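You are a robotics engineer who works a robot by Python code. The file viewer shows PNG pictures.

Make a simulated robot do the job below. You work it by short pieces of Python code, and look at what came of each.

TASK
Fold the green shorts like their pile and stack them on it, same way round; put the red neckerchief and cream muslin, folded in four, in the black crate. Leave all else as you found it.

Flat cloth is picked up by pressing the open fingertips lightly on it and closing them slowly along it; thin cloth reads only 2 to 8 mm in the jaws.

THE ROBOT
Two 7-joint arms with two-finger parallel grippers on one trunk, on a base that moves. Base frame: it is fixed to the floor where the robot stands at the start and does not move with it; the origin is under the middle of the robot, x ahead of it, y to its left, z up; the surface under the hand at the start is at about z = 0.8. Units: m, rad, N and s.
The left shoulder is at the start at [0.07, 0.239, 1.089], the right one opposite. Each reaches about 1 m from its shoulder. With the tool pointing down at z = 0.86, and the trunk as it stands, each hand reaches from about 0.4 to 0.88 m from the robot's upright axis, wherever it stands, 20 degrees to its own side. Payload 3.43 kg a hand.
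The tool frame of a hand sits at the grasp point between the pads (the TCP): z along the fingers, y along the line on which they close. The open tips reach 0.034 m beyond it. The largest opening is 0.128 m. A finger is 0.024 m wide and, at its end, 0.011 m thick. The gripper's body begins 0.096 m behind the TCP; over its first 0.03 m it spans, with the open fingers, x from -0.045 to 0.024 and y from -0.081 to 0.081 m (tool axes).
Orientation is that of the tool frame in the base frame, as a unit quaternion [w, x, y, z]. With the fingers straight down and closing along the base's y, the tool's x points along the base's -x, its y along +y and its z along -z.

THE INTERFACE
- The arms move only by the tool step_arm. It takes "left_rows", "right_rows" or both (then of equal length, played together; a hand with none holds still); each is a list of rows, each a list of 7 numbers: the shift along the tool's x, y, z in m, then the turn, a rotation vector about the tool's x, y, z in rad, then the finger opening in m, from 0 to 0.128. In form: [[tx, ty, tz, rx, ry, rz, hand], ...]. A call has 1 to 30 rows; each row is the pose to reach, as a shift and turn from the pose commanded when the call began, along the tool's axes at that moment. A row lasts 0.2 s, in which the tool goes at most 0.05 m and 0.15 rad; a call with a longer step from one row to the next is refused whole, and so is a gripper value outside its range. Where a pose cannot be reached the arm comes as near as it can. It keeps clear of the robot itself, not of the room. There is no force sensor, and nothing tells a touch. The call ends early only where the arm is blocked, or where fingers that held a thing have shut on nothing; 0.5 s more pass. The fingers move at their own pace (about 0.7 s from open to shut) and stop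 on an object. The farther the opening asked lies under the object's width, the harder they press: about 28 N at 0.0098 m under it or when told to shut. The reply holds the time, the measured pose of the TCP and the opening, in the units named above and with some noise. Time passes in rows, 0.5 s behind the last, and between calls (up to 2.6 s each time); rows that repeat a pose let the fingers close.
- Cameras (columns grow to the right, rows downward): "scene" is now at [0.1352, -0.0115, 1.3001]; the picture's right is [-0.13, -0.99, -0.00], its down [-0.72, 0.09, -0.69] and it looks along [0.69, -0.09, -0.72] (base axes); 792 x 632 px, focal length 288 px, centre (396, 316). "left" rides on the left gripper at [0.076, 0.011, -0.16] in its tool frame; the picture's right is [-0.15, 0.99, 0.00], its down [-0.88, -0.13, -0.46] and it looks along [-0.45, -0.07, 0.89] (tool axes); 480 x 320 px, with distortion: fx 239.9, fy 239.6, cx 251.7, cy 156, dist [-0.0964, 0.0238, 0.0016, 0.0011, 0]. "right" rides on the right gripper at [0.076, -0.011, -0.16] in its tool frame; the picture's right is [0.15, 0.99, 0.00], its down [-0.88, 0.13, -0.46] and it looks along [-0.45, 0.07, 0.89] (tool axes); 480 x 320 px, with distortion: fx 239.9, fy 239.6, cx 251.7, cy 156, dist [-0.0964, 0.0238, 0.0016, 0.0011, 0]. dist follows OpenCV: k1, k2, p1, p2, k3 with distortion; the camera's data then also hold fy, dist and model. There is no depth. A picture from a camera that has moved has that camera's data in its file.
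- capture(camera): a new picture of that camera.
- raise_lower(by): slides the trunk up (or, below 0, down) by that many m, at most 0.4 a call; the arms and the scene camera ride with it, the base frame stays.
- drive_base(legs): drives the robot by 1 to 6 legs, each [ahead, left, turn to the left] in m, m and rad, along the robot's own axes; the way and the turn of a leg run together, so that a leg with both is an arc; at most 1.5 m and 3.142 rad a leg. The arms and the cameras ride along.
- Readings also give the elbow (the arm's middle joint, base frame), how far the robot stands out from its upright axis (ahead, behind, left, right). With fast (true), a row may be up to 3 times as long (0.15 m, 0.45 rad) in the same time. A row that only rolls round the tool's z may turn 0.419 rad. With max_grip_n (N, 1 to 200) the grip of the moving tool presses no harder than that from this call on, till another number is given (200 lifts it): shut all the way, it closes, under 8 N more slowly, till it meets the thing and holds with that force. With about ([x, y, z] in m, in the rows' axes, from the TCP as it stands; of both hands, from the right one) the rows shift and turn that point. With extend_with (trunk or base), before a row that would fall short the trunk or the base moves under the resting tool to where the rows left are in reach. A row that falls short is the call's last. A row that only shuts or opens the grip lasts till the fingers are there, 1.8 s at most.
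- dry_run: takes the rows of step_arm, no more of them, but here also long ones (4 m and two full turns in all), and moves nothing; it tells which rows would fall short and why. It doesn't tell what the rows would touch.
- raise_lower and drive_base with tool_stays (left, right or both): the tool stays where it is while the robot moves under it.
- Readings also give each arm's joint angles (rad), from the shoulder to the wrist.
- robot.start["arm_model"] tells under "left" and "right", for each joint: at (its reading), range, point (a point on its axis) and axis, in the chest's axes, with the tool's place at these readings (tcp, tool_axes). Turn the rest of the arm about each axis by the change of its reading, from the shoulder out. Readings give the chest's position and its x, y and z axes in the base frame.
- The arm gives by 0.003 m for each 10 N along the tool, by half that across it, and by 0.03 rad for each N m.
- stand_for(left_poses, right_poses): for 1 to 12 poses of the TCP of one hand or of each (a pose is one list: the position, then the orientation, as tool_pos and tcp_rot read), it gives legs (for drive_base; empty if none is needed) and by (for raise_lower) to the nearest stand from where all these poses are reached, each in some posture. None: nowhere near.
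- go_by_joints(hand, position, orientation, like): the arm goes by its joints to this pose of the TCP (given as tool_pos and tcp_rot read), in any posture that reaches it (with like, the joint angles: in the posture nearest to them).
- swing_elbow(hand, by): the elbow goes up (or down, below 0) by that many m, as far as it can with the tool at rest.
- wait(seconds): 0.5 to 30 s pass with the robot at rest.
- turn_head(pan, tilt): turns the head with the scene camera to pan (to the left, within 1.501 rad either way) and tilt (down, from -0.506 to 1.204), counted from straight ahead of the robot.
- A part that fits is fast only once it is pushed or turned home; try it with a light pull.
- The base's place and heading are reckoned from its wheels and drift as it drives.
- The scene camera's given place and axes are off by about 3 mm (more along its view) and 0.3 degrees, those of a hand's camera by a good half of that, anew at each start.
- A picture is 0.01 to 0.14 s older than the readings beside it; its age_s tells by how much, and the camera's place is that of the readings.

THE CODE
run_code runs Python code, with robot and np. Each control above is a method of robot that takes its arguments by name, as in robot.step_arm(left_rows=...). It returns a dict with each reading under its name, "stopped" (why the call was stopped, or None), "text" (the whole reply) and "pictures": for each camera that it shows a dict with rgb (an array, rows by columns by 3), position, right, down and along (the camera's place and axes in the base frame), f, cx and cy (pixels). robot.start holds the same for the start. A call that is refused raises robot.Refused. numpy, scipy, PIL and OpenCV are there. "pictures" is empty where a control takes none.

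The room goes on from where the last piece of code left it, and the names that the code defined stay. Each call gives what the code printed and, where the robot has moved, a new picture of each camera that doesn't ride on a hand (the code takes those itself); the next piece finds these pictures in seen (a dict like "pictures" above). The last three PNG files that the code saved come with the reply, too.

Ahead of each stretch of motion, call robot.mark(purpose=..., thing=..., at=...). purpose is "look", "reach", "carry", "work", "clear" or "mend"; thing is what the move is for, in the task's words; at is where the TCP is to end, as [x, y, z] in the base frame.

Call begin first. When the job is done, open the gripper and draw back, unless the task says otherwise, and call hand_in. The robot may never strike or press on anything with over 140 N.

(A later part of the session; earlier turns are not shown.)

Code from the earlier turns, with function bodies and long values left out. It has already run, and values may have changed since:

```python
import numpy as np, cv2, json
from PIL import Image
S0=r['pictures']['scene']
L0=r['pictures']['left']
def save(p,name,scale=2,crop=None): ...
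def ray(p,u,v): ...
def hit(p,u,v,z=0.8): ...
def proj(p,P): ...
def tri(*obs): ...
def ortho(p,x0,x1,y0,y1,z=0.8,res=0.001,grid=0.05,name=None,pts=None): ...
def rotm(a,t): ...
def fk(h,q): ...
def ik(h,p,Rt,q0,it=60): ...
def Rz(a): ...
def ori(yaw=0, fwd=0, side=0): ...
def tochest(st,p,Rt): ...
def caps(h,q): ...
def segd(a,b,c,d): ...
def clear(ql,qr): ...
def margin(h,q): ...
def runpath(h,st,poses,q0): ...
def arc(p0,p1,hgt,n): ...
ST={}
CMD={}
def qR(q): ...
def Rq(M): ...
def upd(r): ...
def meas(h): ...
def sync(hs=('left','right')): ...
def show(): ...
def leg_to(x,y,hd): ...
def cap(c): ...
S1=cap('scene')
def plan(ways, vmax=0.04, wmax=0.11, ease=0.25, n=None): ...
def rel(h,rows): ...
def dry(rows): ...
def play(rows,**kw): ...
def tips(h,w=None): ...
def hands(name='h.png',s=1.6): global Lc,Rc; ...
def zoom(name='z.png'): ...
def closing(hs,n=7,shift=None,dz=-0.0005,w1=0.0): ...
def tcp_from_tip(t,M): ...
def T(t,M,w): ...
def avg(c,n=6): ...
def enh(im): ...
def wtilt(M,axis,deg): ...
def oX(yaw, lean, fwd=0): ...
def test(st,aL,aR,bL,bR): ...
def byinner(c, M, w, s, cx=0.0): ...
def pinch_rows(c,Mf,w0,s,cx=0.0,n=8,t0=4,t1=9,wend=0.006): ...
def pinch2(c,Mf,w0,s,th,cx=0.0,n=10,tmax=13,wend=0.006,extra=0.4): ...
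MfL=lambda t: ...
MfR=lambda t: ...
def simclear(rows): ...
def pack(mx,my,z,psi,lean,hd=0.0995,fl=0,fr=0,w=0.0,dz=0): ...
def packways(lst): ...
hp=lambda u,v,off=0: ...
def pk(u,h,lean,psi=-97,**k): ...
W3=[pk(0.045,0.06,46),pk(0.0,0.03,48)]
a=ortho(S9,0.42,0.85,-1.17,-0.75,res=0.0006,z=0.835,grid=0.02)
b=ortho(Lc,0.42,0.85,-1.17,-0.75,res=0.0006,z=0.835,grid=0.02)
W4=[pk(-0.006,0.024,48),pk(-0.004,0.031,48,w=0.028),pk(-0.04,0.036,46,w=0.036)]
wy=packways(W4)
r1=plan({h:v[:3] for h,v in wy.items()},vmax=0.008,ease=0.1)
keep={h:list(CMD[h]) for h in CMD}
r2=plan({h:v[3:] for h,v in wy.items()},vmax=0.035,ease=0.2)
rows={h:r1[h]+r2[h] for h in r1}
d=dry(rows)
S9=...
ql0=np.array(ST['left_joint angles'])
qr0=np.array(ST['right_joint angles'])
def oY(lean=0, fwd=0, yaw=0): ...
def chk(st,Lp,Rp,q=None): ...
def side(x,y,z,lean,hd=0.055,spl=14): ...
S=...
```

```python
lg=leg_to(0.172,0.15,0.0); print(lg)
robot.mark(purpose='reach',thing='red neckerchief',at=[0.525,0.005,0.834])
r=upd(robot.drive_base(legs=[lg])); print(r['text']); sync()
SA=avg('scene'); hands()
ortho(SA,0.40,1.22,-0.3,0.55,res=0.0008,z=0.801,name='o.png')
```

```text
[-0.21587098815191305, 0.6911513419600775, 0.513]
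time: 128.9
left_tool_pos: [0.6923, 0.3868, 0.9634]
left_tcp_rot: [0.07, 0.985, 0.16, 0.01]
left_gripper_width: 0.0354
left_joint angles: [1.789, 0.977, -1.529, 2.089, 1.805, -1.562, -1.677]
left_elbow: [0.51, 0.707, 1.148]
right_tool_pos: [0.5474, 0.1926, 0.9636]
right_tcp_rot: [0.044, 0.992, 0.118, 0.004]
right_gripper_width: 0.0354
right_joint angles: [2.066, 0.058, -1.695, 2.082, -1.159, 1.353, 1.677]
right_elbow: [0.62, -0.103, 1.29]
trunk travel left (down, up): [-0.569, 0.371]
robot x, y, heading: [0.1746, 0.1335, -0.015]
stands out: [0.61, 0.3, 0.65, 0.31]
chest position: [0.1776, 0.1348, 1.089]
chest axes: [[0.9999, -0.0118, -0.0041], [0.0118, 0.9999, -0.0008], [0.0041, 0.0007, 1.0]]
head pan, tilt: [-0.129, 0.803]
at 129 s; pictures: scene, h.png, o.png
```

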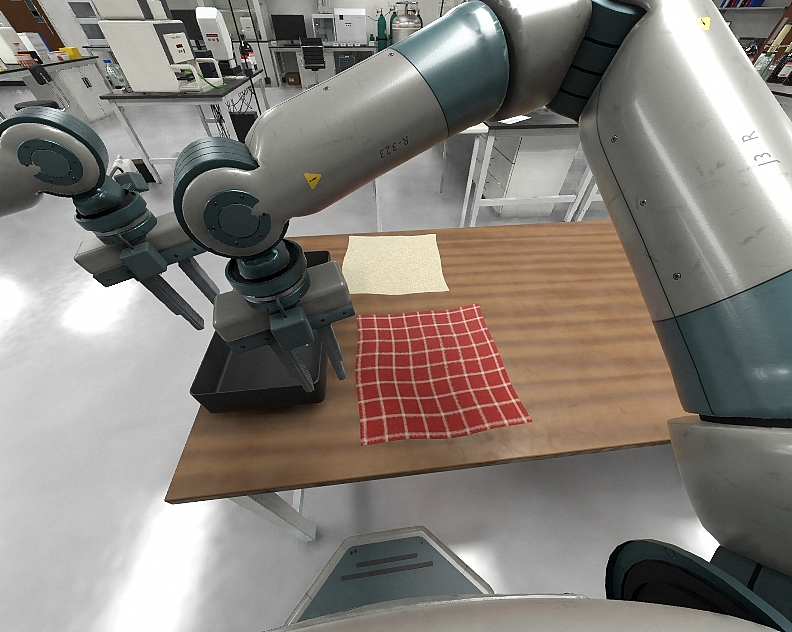

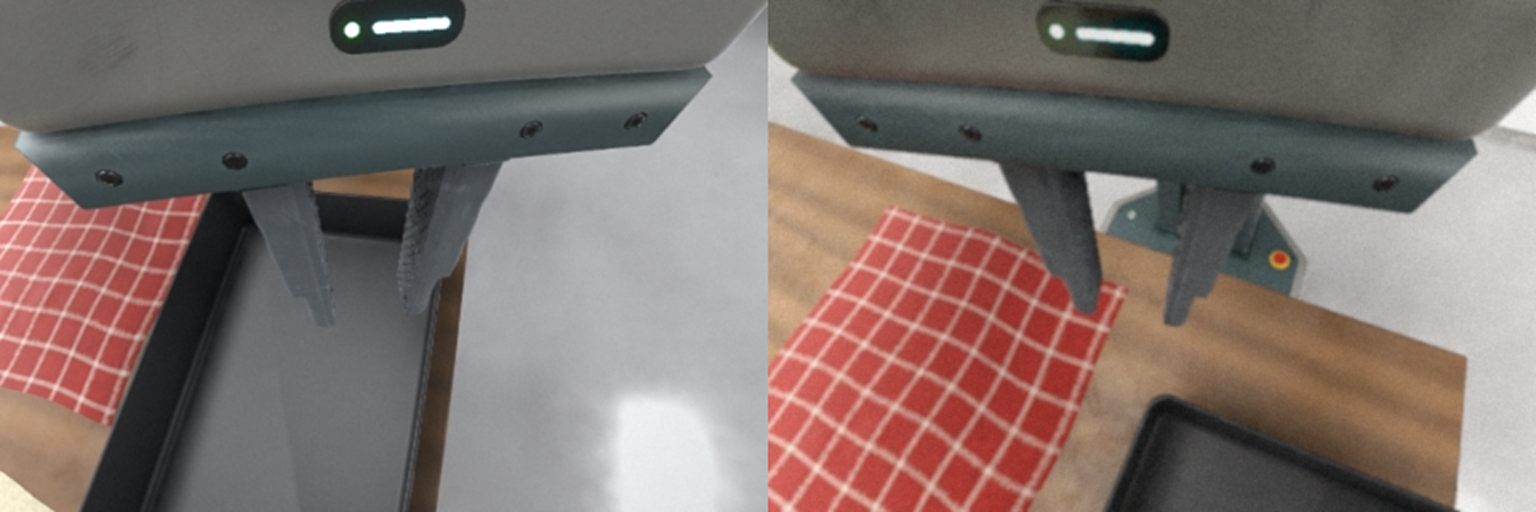

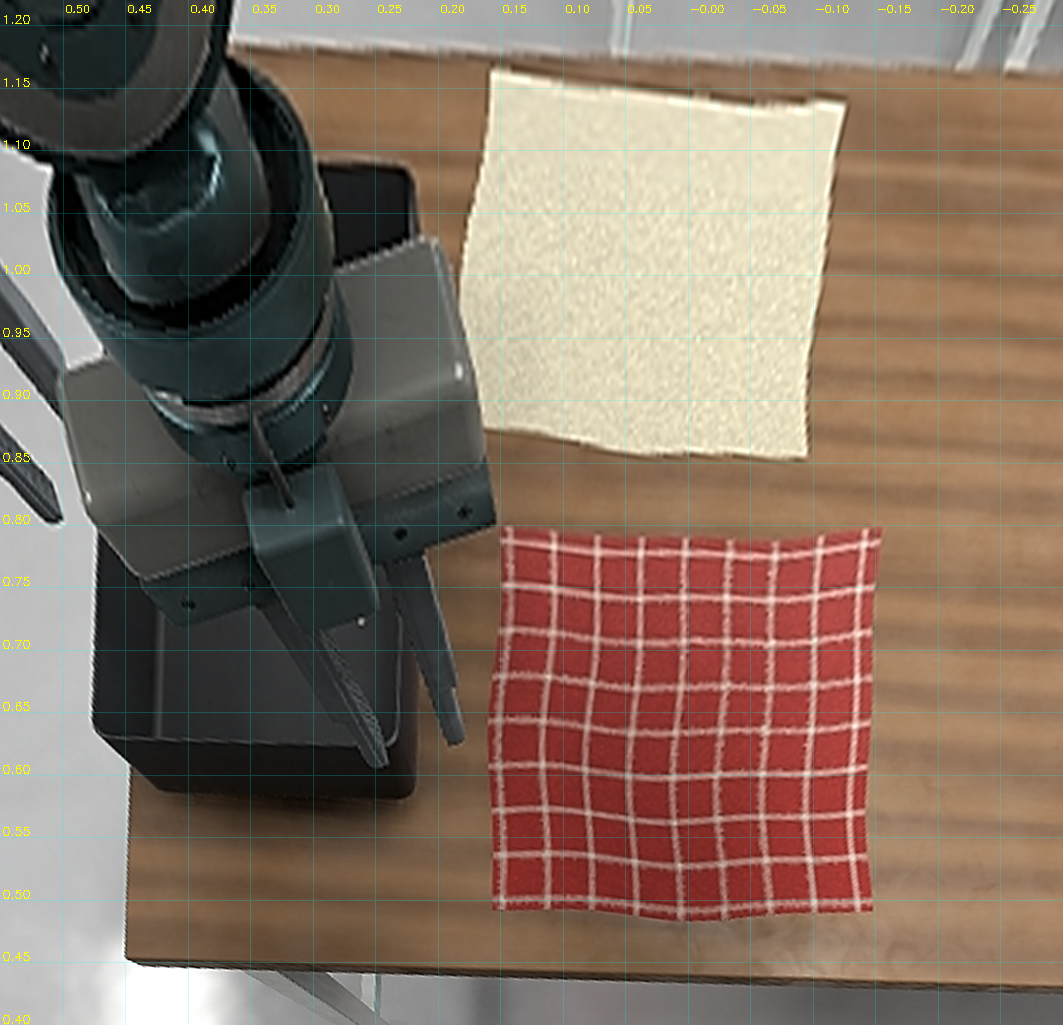

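```python
sync()
w0=0.04
Lw=[T([0.645,0.33,0.935],oY(6,0,14),w0),T([0.545,0.11,0.90],oY(2,0,4),w0),T([0.515,0.006,0.84],oY(0,0,-1),w0)]
Rw=[T([0.655,0.06,0.92],oY(3,0,8),w0),T([0.745,0.005,0.88],oY(0,0,1),w0),T([0.76,0.0,0.84],oY(0,0,-1),w0)]
rows=plan({'left':Lw,'right':Rw})
d=dry(rows); print(d['text'],len(rows['left'])); print(simclear(rows)[0])
```

```text
every row is in reach 19
[0.08 0.09 0.09 0.1  0.1  0.09 0.09 0.08 0.07 0.07 0.08 0.08 0.08 0.08
 0.09 0.09 0.09 0.1  0.1 ]
at 129 s; pictures: scene
```

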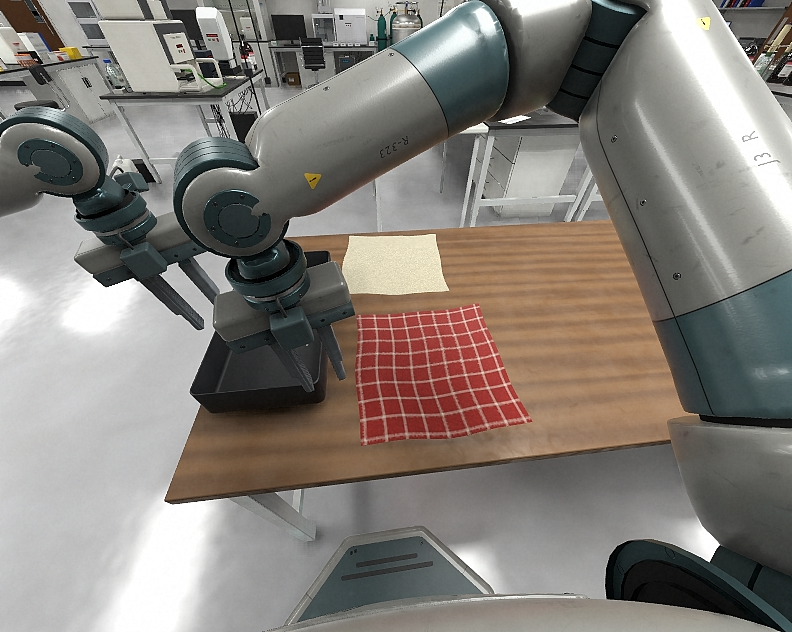

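```python
play(rows); show(); hands()
a=ortho(Lc,0.44,0.64,-0.18,0.18,res=0.0005,z=0.801,grid=0.02,pts=tips('left'))
b=ortho(Rc,0.65,0.85,-0.18,0.18,res=0.0005,z=0.801,grid=0.02,pts=tips('right'))
Image.fromarray(np.vstack([b[:400,:720],a[:400,:720]])).save('o2.png')
```

```text
left [0.5154 0.0074 0.8746] cmd [0.515 0.006 0.874] z [ 0. -0. -1.] y [-0.01 -1.   -0.  ] w 0.0384 q [1.749, -0.068, -1.644, 2.08, 1.681, -1.412, -1.009] elb [0.664, 0.306, 1.163]
right [7.599e-01 2.000e-04 8.751e-01] cmd [ 0.76  -0.     0.874] z [ 0. -0. -1.] y [-0.01 -1.    0.  ] w 0.0384 q [1.841, 0.524, -1.885, 1.82, -1.389, 1.346, 1.241] elb [0.613, -0.298, 1.183]
t 134.1 base [0.1746, 0.1337, -0.015] chest [0.1777, 0.1327, 1.089] stopped None
at 134 s; pictures: scene, h.png, o2.png
```

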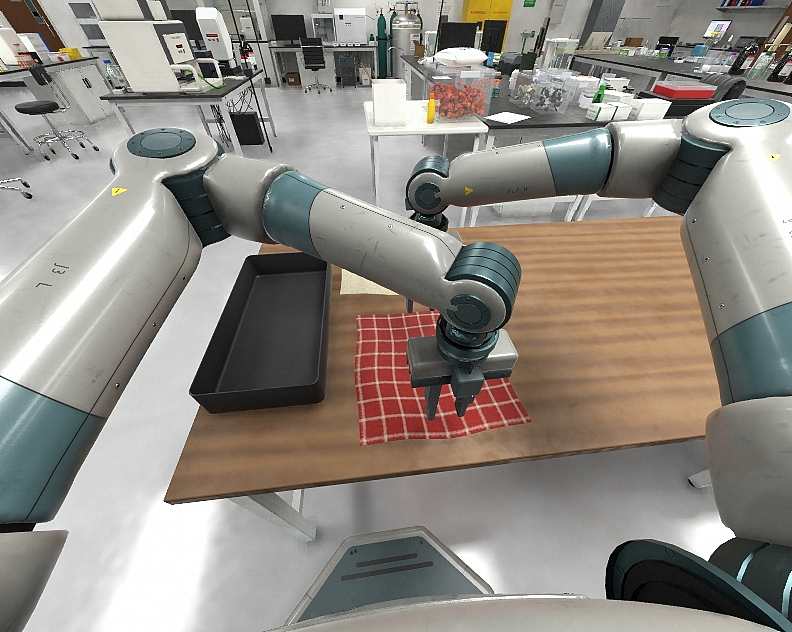

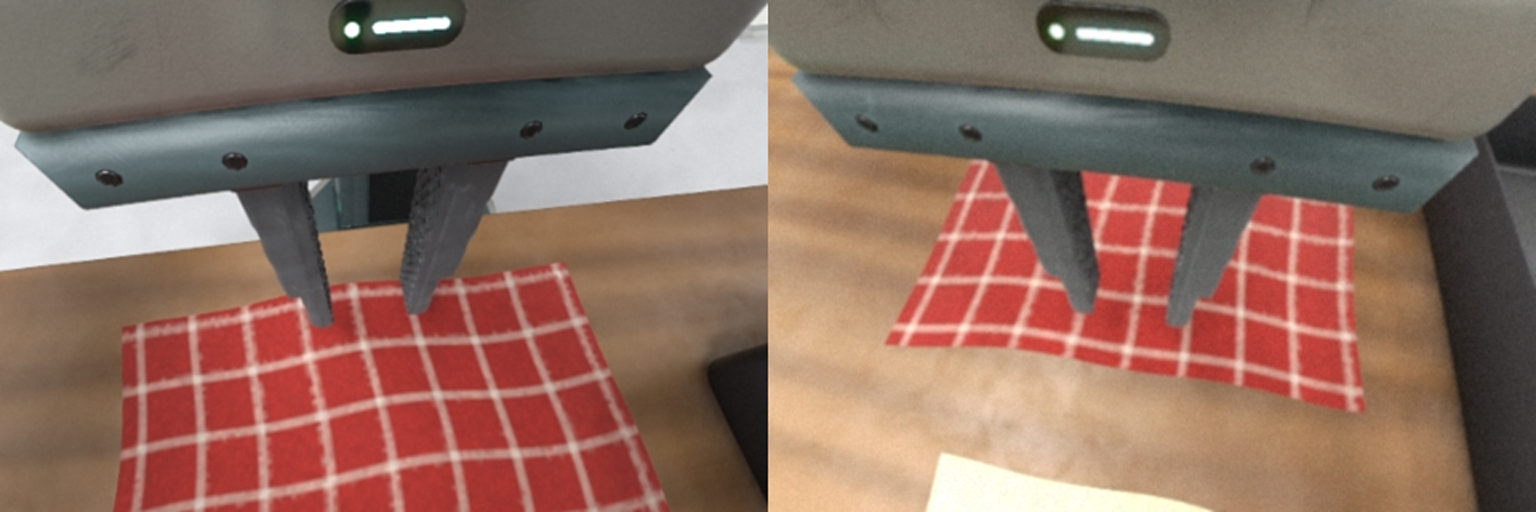

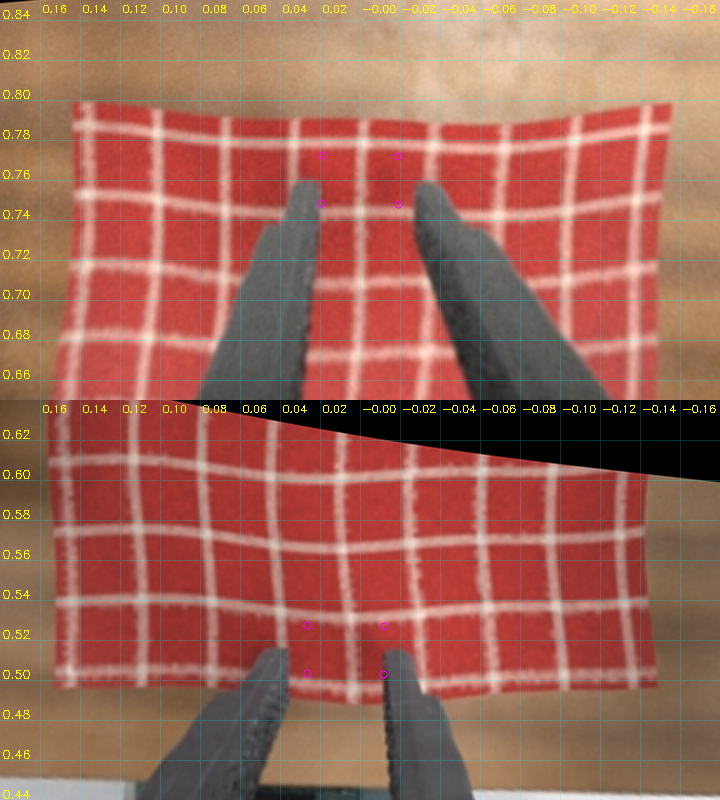

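```python
sync()
def close_rows(p,M,w0,n=7,step=(0.0015,0,0)):
    return [(np.array(p)+np.array(step)*i,M,w0*(1-i/n)) for i in range(1,n+1)]
gl=T([0.517,0.003,0.7995],oY(0,0,-1),w0); gr=T([0.762,-0.003,0.7995],oY(0,0,-1),w0)
rows=plan({'left':[gl],'right':[gr]},vmax=0.012)
rows['left']+=close_rows(*gl); rows['right']+=close_rows(*gr)
robot.mark(purpose='reach',thing='red neckerchief',at=[0.517,0.003,0.834])
t0=ST['time']; play(rows); show(); hands(); zoom(); print(np.round(tips('left'),4),np.round(tips('right'),4),len(rows['left']))
```

```text
left [0.5269 0.0025 0.8351] cmd [0.5275 0.003  0.8335] z [-0.01 -0.   -1.  ] y [-0.02 -1.    0.  ] w 0.002 q [1.682, -0.073, -1.712, 2.04, 1.604, -1.384, -1.051] elb [0.668, 0.304, 1.133]
right [ 0.7716 -0.0021  0.8348] cmd [ 0.7725 -0.003   0.8335] z [ 0.  0. -1.] y [-0.02 -1.   -0.  ] w 0.002 q [1.78, 0.51, -1.92, 1.775, -1.438, 1.295, 1.223] elb [0.621, -0.293, 1.16]
t 137.1 base [0.1746, 0.1337, -0.015] chest [0.1767, 0.133, 1.0899] stopped None
[[0.5387 0.0012 0.801 ]
 [0.5147 0.0017 0.8012]
 [0.5387 0.0032 0.801 ]
 [0.5147 0.0037 0.8012]] [[ 7.836e-01 -3.300e-03  8.008e-01]
 [ 7.596e-01 -2.800e-03  8.008e-01]
 [ 7.836e-01 -1.300e-03  8.008e-01]
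 [ 7.596e-01 -8.000e-04  8.008e-01]] 12
at 137 s; pictures: scene, h.png, z.png
```

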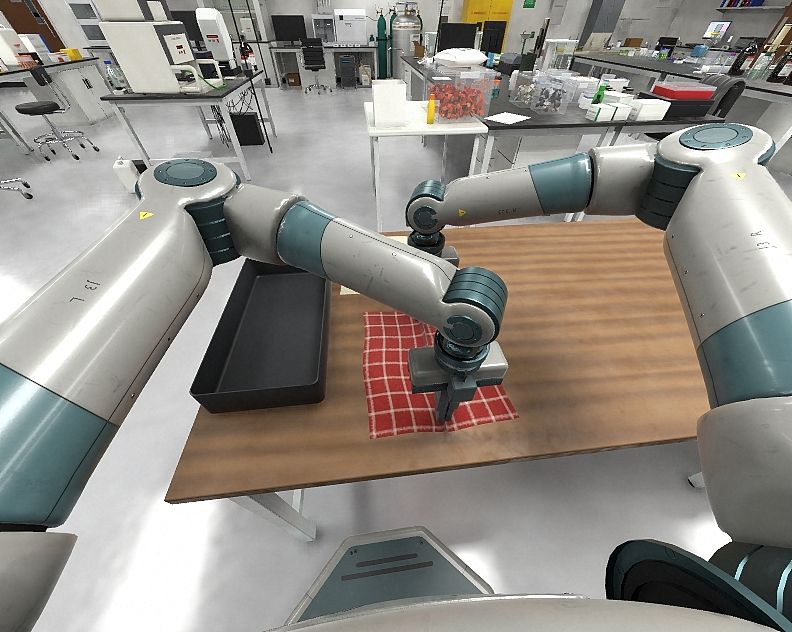

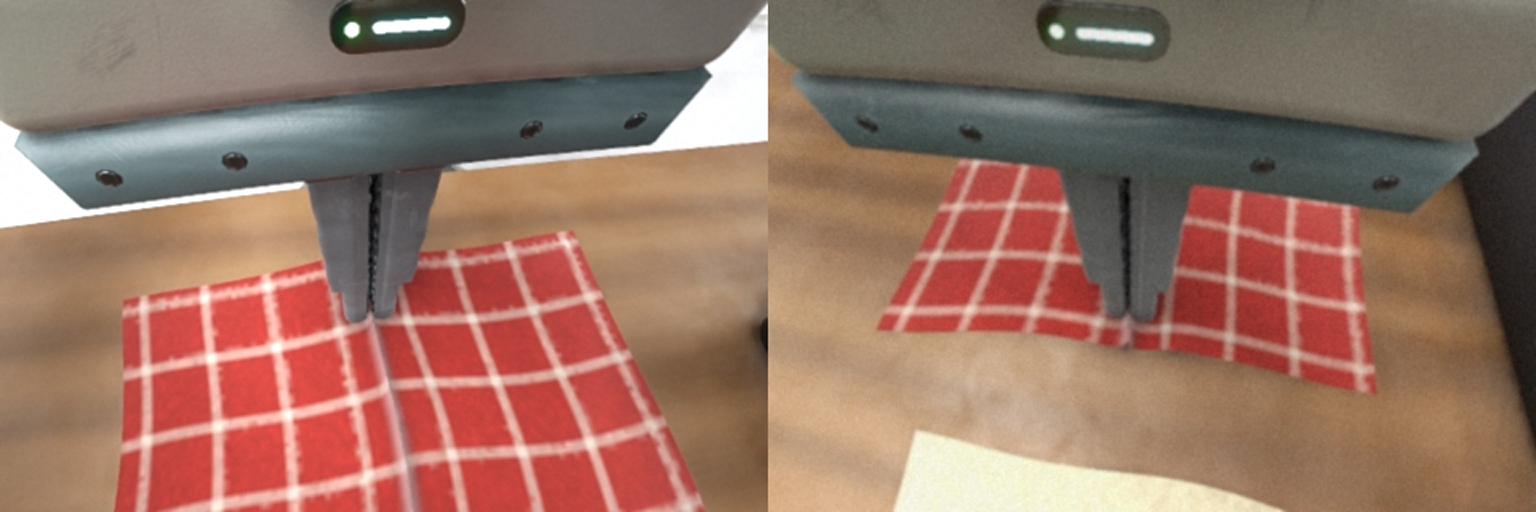

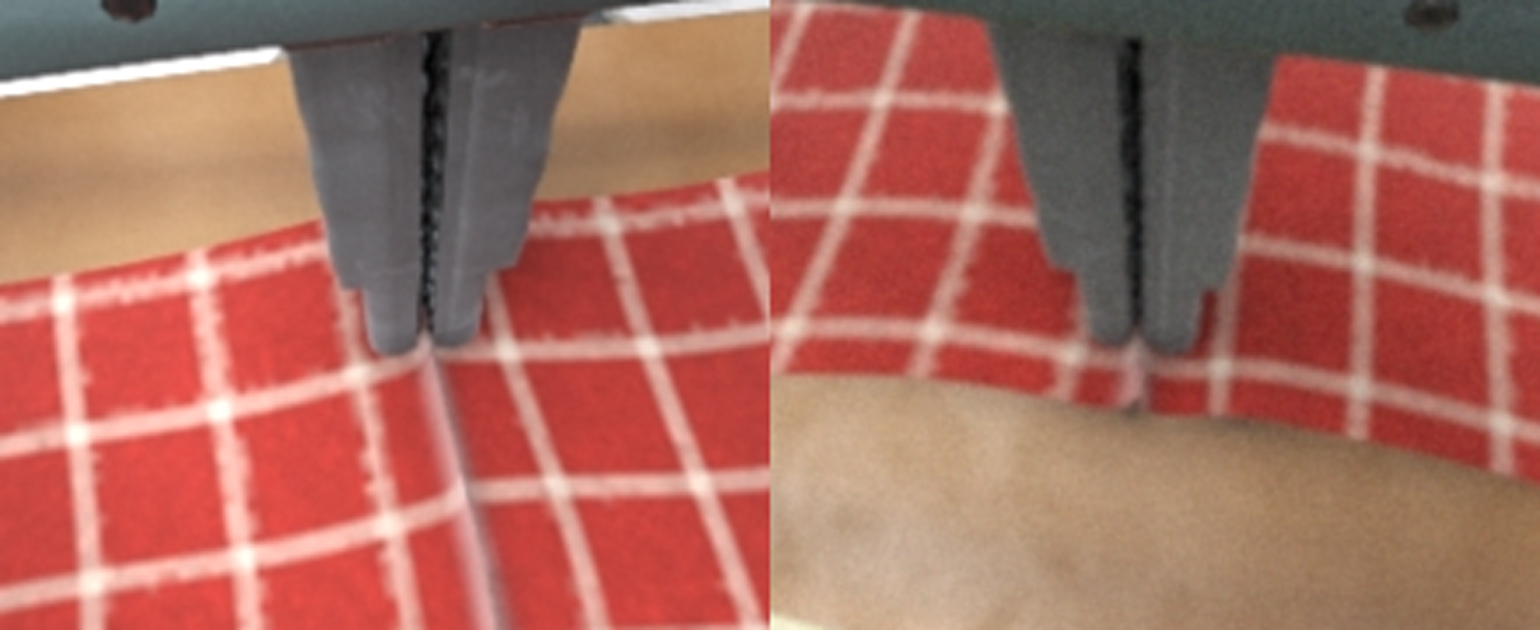

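```python
sync()
def strip(xm,y,z,lean,hd=0.123,fl=0,fr=0,w=0.0,yaw=-1.2):
    a=np.radians(yaw); e=np.array([np.cos(a),np.sin(a),0]); m=np.array([xm,y,z])
    return T(m-hd*e,oY(lean,fl,yaw),w),T(m+hd*e,oY(lean,fr,yaw),w)
W=[strip(0.652,-0.012,0.87,3),strip(0.665,-0.065,0.958,18)]
rows=plan(packways(W),vmax=0.028,ease=0.3)
d=dry(rows); print(d['text'],len(rows['left']))
if d['text'].startswith('every row'):
    robot.mark(purpose='work',thing='red neckerchief',at=[0.545,0.135,0.838])
    play(rows); show(); hands()
    S9=cap('scene'); save(S9,'s.png',4,(380,250,620,460))
```

```text
every row is in reach 9
left [ 0.5422 -0.0521  0.9877] cmd [ 0.5422 -0.0519  0.9903] z [-0.01 -0.3  -0.95] y [-0.02 -0.95  0.3 ] w 0.002 q [1.803, -0.002, -1.417, 1.998, 1.707, -1.335, -1.114] elb [0.661, 0.335, 1.193]
right [ 0.7891 -0.0574  0.9886] cmd [ 0.7882 -0.0571  0.9903] z [-0.01 -0.31 -0.95] y [-0.02 -0.95  0.31] w 0.002 q [2.035, 0.438, -1.929, 1.639, -1.3, 1.686, 1.107] elb [0.602, -0.264, 1.259]
t 140.2 base [0.1746, 0.1337, -0.015] chest [0.1778, 0.133, 1.0889] stopped None
at 141 s; pictures: scene, h.png, s.png
```

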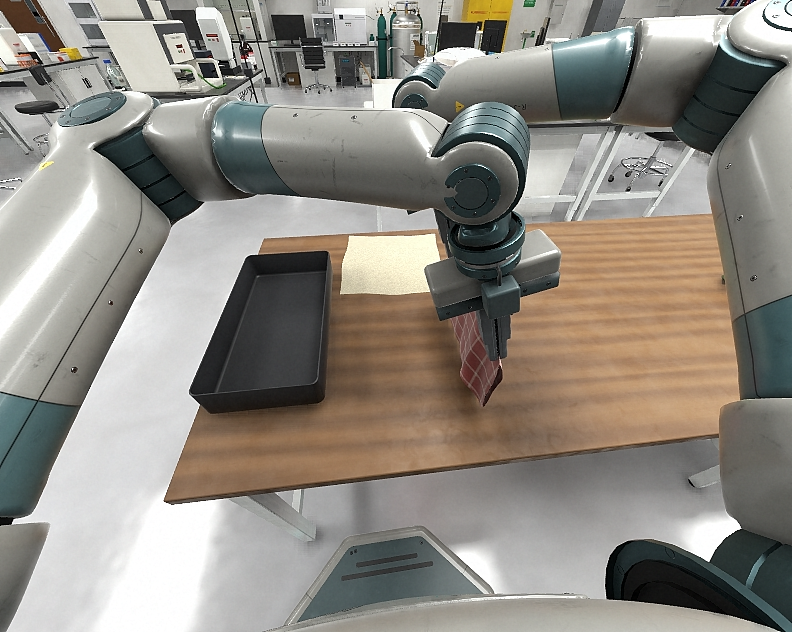

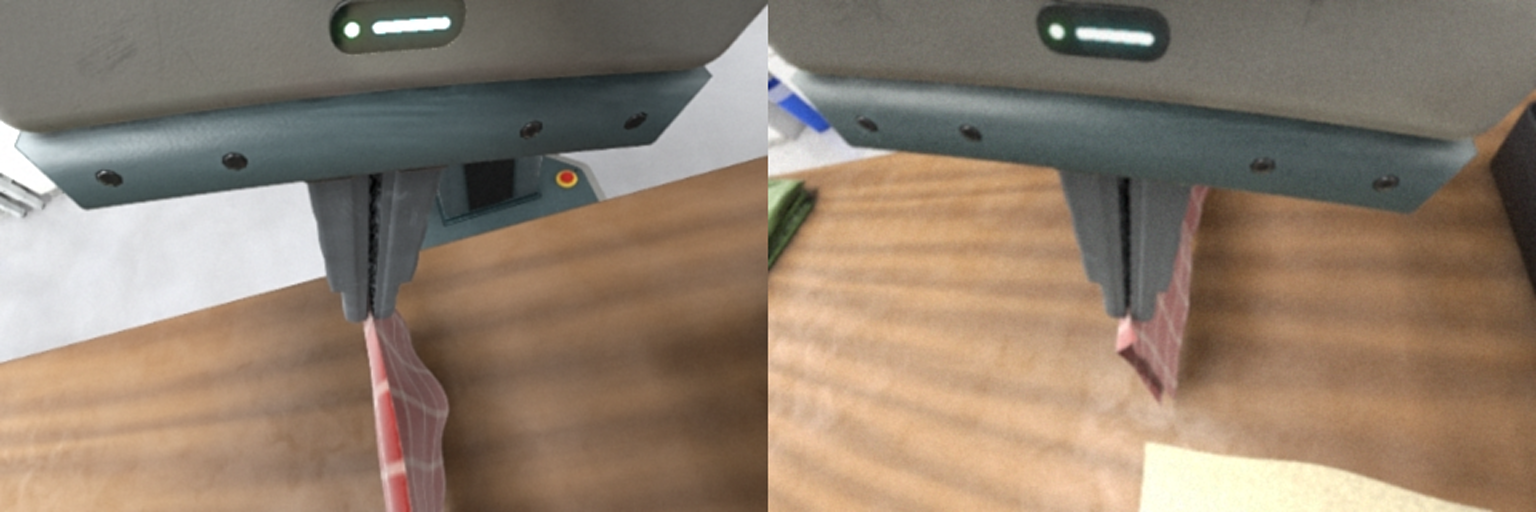

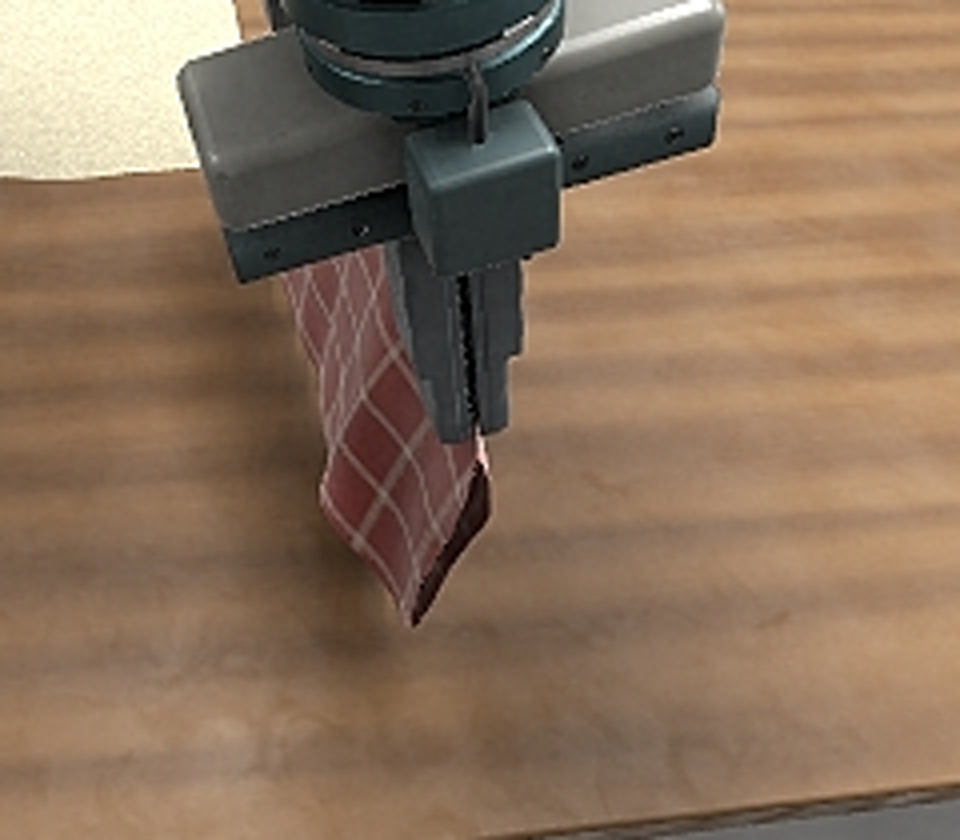

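```python
sync()
W=[strip(0.665,-0.045,0.922,22),strip(0.665,0.025,0.868,27),strip(0.665,0.08,0.825,31),strip(0.665,0.10,0.8095,32)]
rows=plan(packways(W),vmax=0.022,ease=0.25)
d=dry(rows); print(d['text'],len(rows['left']))
if d['text'].startswith('every row'):
    play(rows); show(); hands()
    S9=cap('scene'); save(S9,'s.png',4,(320,250,560,460))
```

```text
every row is in reach 15
left [0.5432 0.1197 0.8381] cmd [0.5424 0.1206 0.8383] z [-0.01 -0.53 -0.85] y [-0.02 -0.85  0.53] w 0.002 q [1.44, 0.571, -1.611, 2.47, 1.215, -1.063, -1.203] elb [0.623, 0.572, 1.04]
right [0.7891 0.1148 0.838 ] cmd [0.7884 0.1154 0.8383] z [-0.01 -0.53 -0.85] y [-0.02 -0.85  0.53] w 0.002 q [1.778, -0.075, -2.046, 1.312, -1.381, 1.702, 1.299] elb [0.66, -0.05, 1.163]
t 145.1 base [0.1746, 0.1337, -0.015] chest [0.1779, 0.135, 1.0899] stopped None
at 145 s; pictures: scene, h.png, s.png
```

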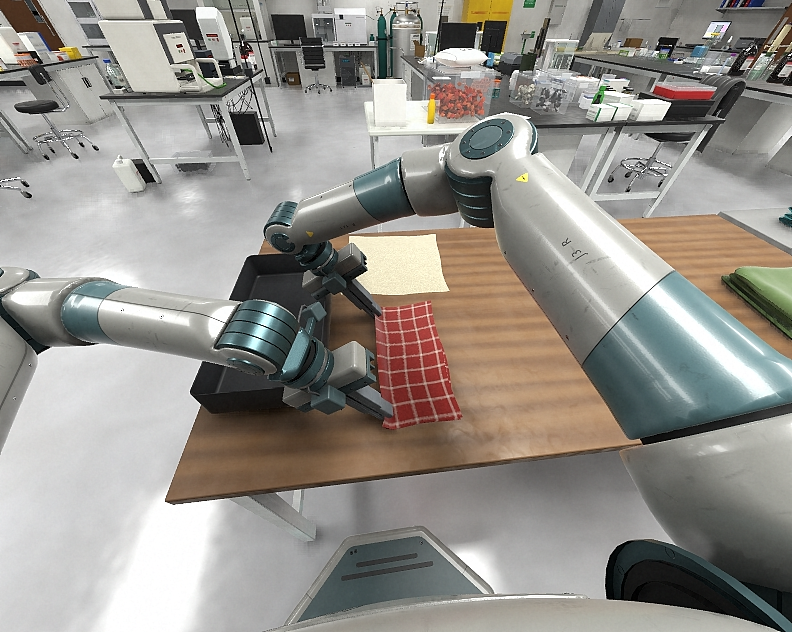

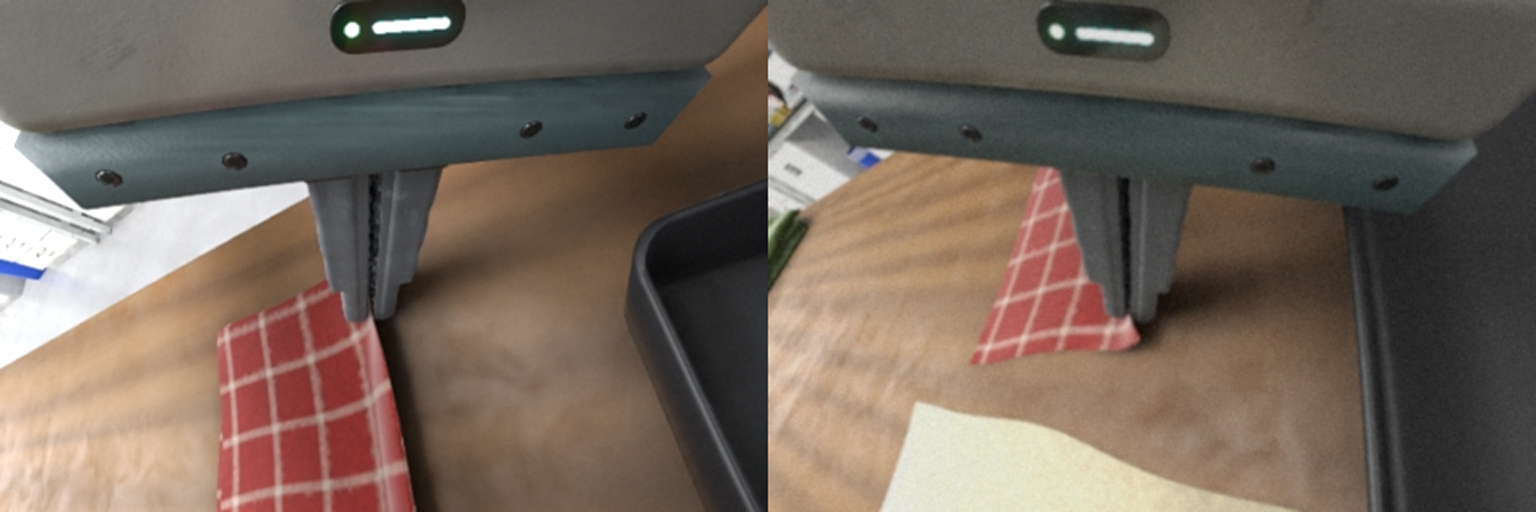

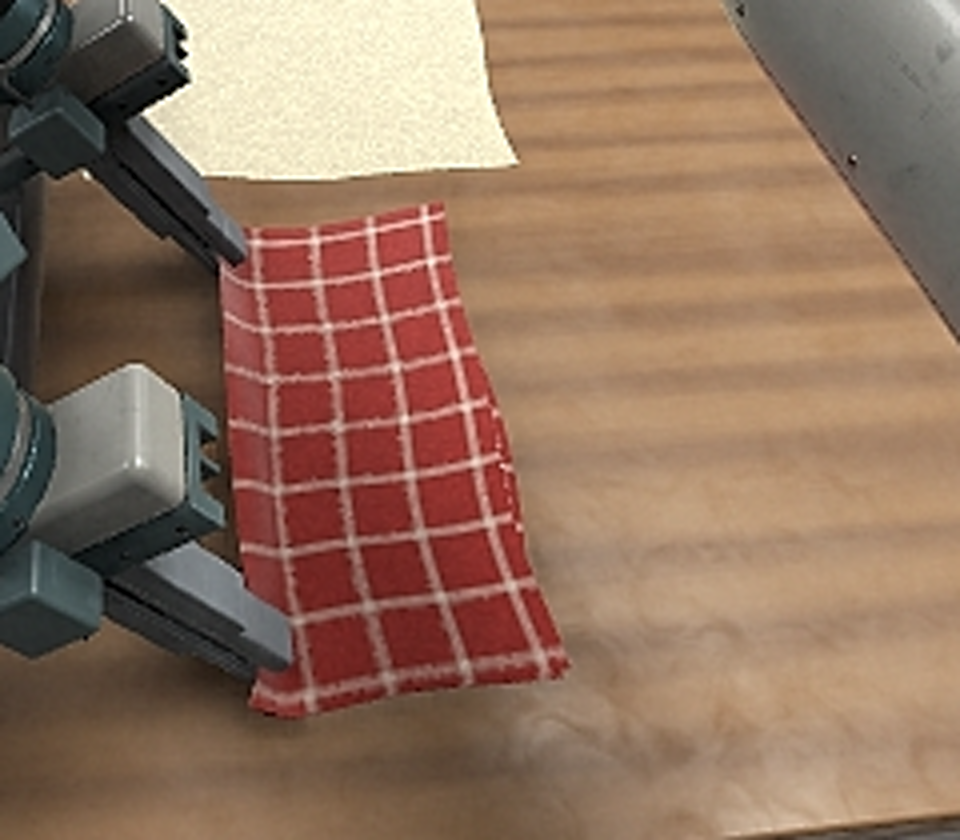

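```python
def chain(*segs):
    # segs: (ways, plan keywords); played as one run of rows
    keep={h:list(CMD[h]) for h in CMD}; out={}
    for ways,kw in segs:
        r=plan(ways,**kw)
        for h in r: out.setdefault(h,[]).extend(r[h]); CMD[h]=list(r[h][-1])
    CMD.update(keep); return out
sync()
rel1=packways([strip(0.665,0.094,0.816,32,w=0.022),strip(0.665,0.118,0.824,30,w=0.026)])
a,b=strip(0.665,0.112,0.875,14,w=0.034)
SPL=14
def side(x,y,z,lean,hd=0.052,spl=SPL,w=0.0,yaw=0):
    a=np.radians(yaw); e=np.array([-np.sin(a),np.cos(a),0]); m=np.array([x,y,z])
    return T(m+hd*e,oX(yaw,lean,spl),w),T(m-hd*e,oX(yaw,lean,-spl),w)
c,d_=side(0.666,0.04,0.845,0,w=0.04)
mid={'left':[a,T([0.60,0.125,0.89],oX(-40,0,8),0.04),c],'right':[b,T([0.735,0.0,0.89],oX(-40,-6,-8),0.04),d_]}
rows=chain((rel1,dict(vmax=0.009,ease=0.05)),(mid,dict(vmax=0.035,wmax=0.13,ease=0.2)))
d=dry(rows); print(d['text'],len(rows['left'])); print(simclear(rows))
```

```text
every row is in reach 25
(array([0.09, 0.09, 0.09, 0.08, 0.09, 0.09, 0.09, 0.09, 0.09, 0.09, 0.08,
       0.06, 0.06, 0.05, 0.02, 0.02, 0.02, 0.03, 0.05, 0.05, 0.05, 0.06,
       0.06, 0.06, 0.06]), {'left': array([ 1.7090033 ,  0.37933377, -1.69399727,  2.02750023,  1.63874711,
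       -1.20738075,  0.0839145 ]), 'right': array([ 1.67539675,  0.80216118, -1.66045683,  2.1693825 , -1.458632  ,
        1.27993975, -0.23297051])})
at 145 s; pictures: scene
```

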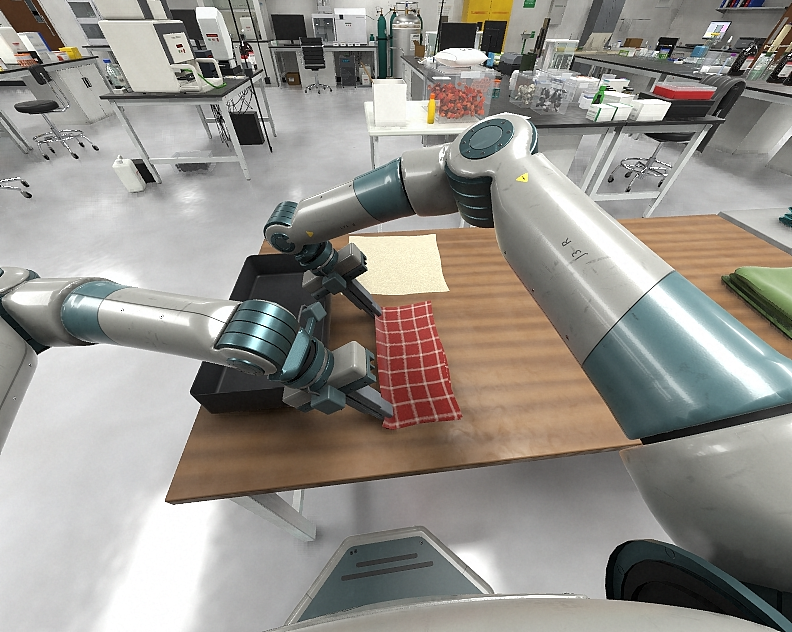

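```python
mid={'left':[a,T([0.595,0.135,0.89],oX(-40,2,10),0.04),c],'right':[b,T([0.745,-0.02,0.89],oX(-40,-8,-10),0.04),d_]}
rows=chain((rel1,dict(vmax=0.009,ease=0.05)),(mid,dict(vmax=0.035,wmax=0.13,ease=0.2)))
d=dry(rows); print(d['text'],len(rows['left'])); print(simclear(rows)[0])
if d['text'].startswith('every row'):
    robot.mark(purpose='reach',thing='red neckerchief',at=[0.666,0.10,0.836])
    play(rows); show(); hands()
    S9=avg('scene')
    a1=ortho(S9,0.48,0.85,-0.1,0.17,res=0.0005,z=0.802,grid=0.02,pts=tips('left')+tips('right'))
    a2=ortho(Lc,0.48,0.85,-0.1,0.17,res=0.0005,z=0.802,grid=0.02,pts=tips('left')+tips('right'))
    a3=ortho(Rc,0.48,0.85,-0.1,0.17,res=0.0005,z=0.802,grid=0.02,pts=tips('left')+tips('right'))
    Image.fromarray(np.hstack([a1,a2,a3])).save('o2.png')
```

```text
every row is in reach 25
[0.09 0.09 0.09 0.08 0.09 0.09 0.09 0.09 0.1  0.09 0.08 0.07 0.08 0.07
 0.06 0.06 0.07 0.07 0.08 0.08 0.07 0.07 0.07 0.06 0.06]
left [0.6659 0.1006 0.878 ] cmd [0.666  0.1002 0.878 ] z [-0.   -0.25 -0.97] y [ 1. -0. -0.] w 0.041 q [1.723, 0.377, -1.696, 2.023, 1.648, -1.197, 0.073] elb [0.653, 0.496, 1.148]
right [ 0.6651 -0.0198  0.878 ] cmd [ 0.666  -0.0202  0.878 ] z [ 0.    0.24 -0.97] y [ 1. -0.  0.] w 0.0393 q [1.698, 0.806, -1.674, 2.175, -1.456, 1.276, -0.23] elb [0.555, -0.396, 1.127]
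t 151.5 base [0.1746, 0.1337, -0.015] chest [0.1776, 0.1333, 1.0894] stopped None
at 152 s; pictures: scene, h.png, o2.png
```

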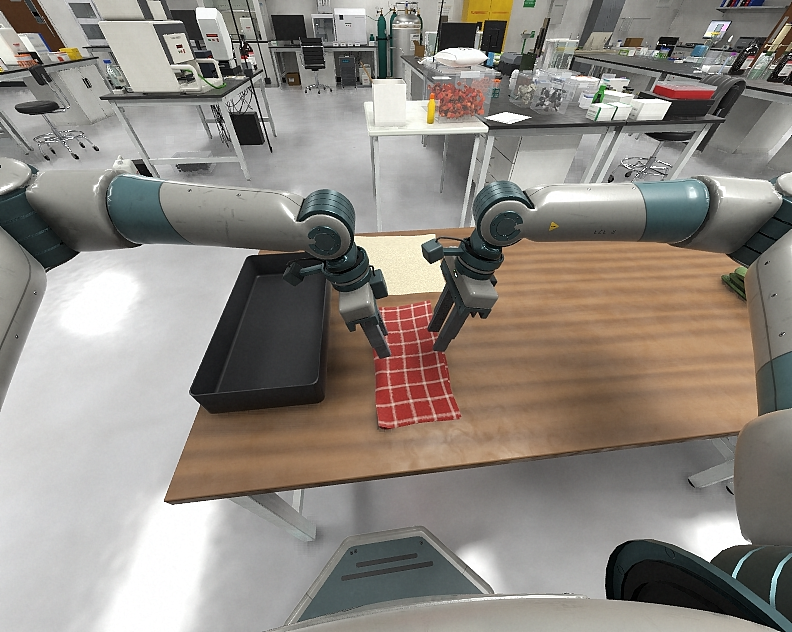

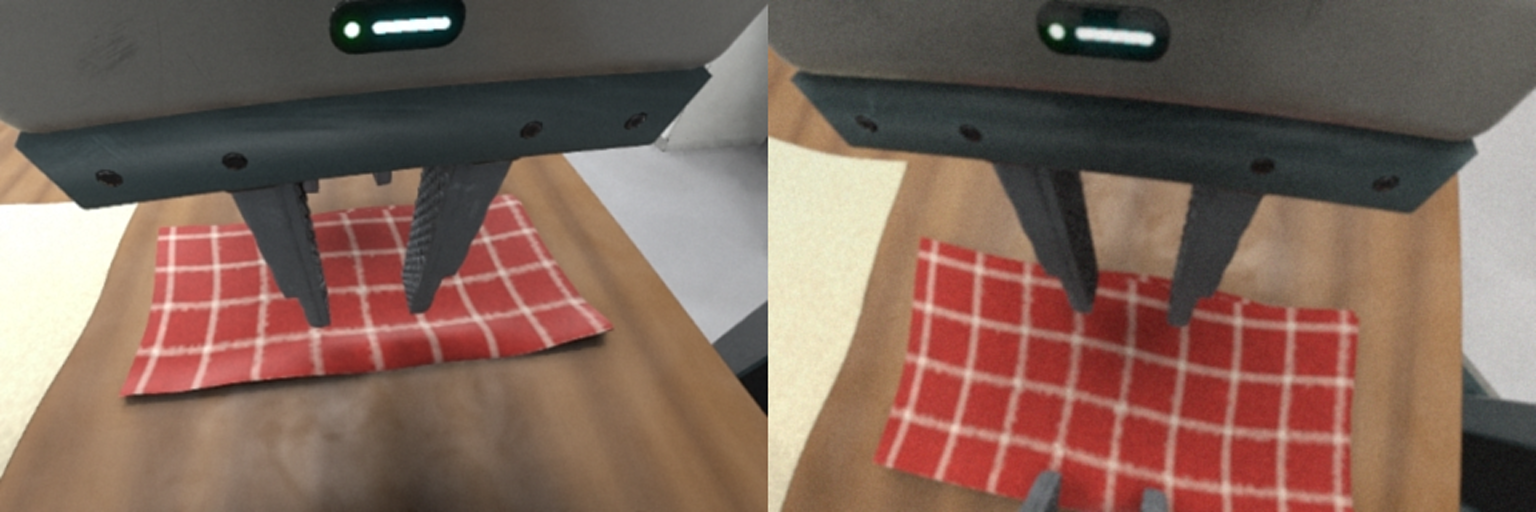

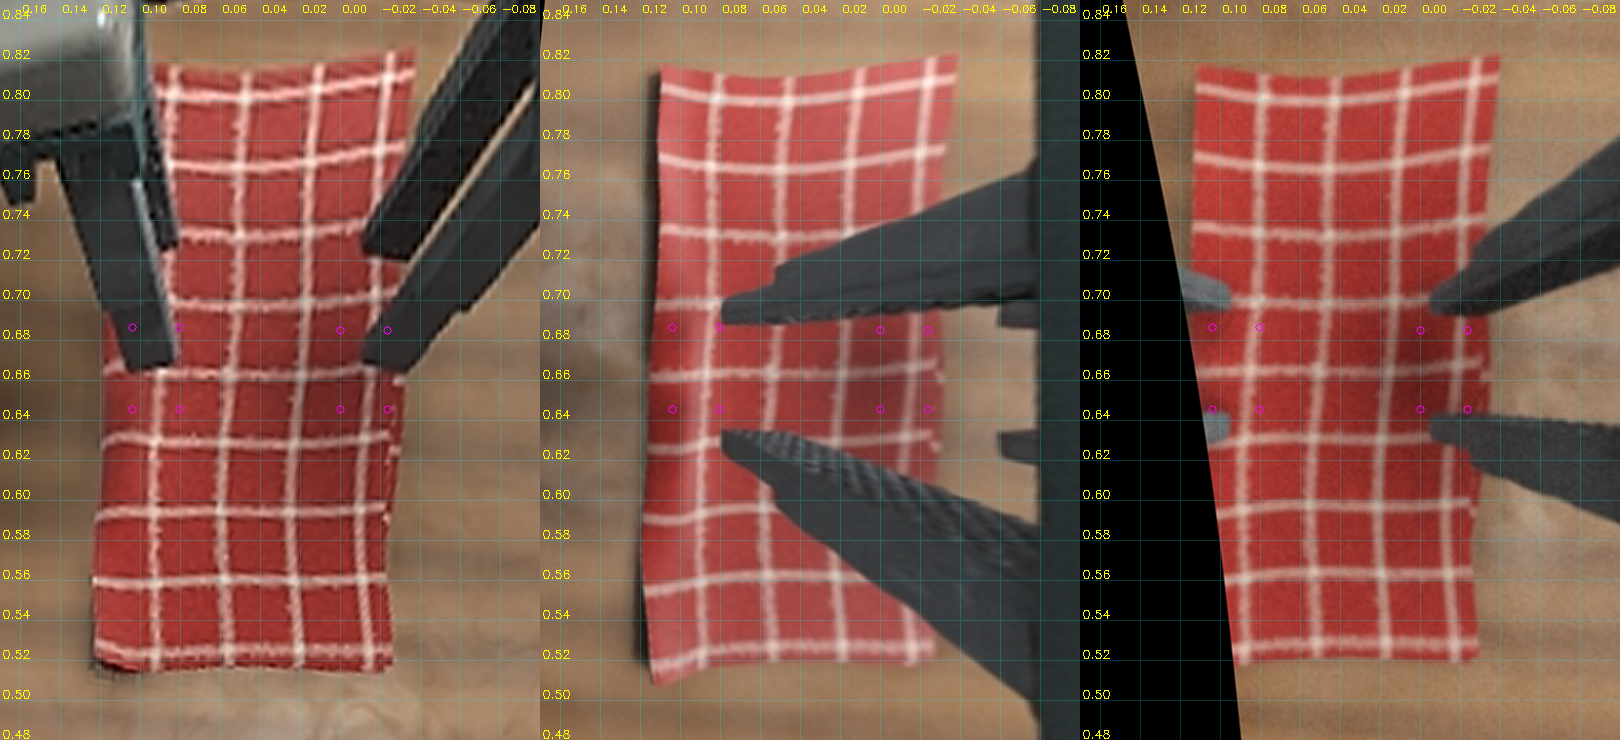

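```python
sync()
SPL=16
gl,gr=side(0.667,0.041,0.8026,0,hd=0.043,spl=SPL,w=0.042)
rows=plan({'left':[gl],'right':[gr]},vmax=0.012)
rows['left']+=close_rows(*gl,step=(0,0.0015,0)); rows['right']+=close_rows(*gr,step=(0,0.0015,0))
d=dry(rows); print(d['text'],simclear(rows)[0])
if d['text'].startswith('every row'):
    play(rows); show(); hands(); zoom(); print(np.round(tips('left'),4),np.round(tips('right'),4),len(rows['left']))
    save(avg('scene'),'s.png',6,(350,290,490,440))
```

```text
every row is in reach [0.06 0.05 0.05 0.05 0.04 0.04 0.04 0.04 0.04 0.04 0.04 0.04]
left [0.6665 0.1028 0.8373] cmd [0.667  0.1039 0.8353] z [-0.   -0.28 -0.96] y [ 1. -0.  0.] w 0.0019 q [1.658, 0.396, -1.744, 2.035, 1.555, -1.127, 0.077] elb [0.654, 0.503, 1.12]
right [ 0.6672 -0.0013  0.8372] cmd [ 0.667  -0.0009  0.8353] z [ 0.    0.28 -0.96] y [ 1. -0.  0.] w 0.002 q [1.613, 0.778, -1.695, 2.164, -1.548, 1.201, -0.209] elb [0.565, -0.388, 1.099]
t 154.3 base [0.1746, 0.1337, -0.015] chest [0.1769, 0.1332, 1.089] stopped None
[[0.6675 0.1048 0.8013]
 [0.6674 0.0818 0.808 ]
 [0.6656 0.1048 0.8013]
 [0.6655 0.0818 0.808 ]] [[ 0.6683  0.0196  0.8078]
 [ 0.6683 -0.0035  0.8012]
 [ 0.6663  0.0196  0.8078]
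 [ 0.6663 -0.0035  0.8012]] 12
at 154 s; pictures: scene, h.png, z.png, s.png
```

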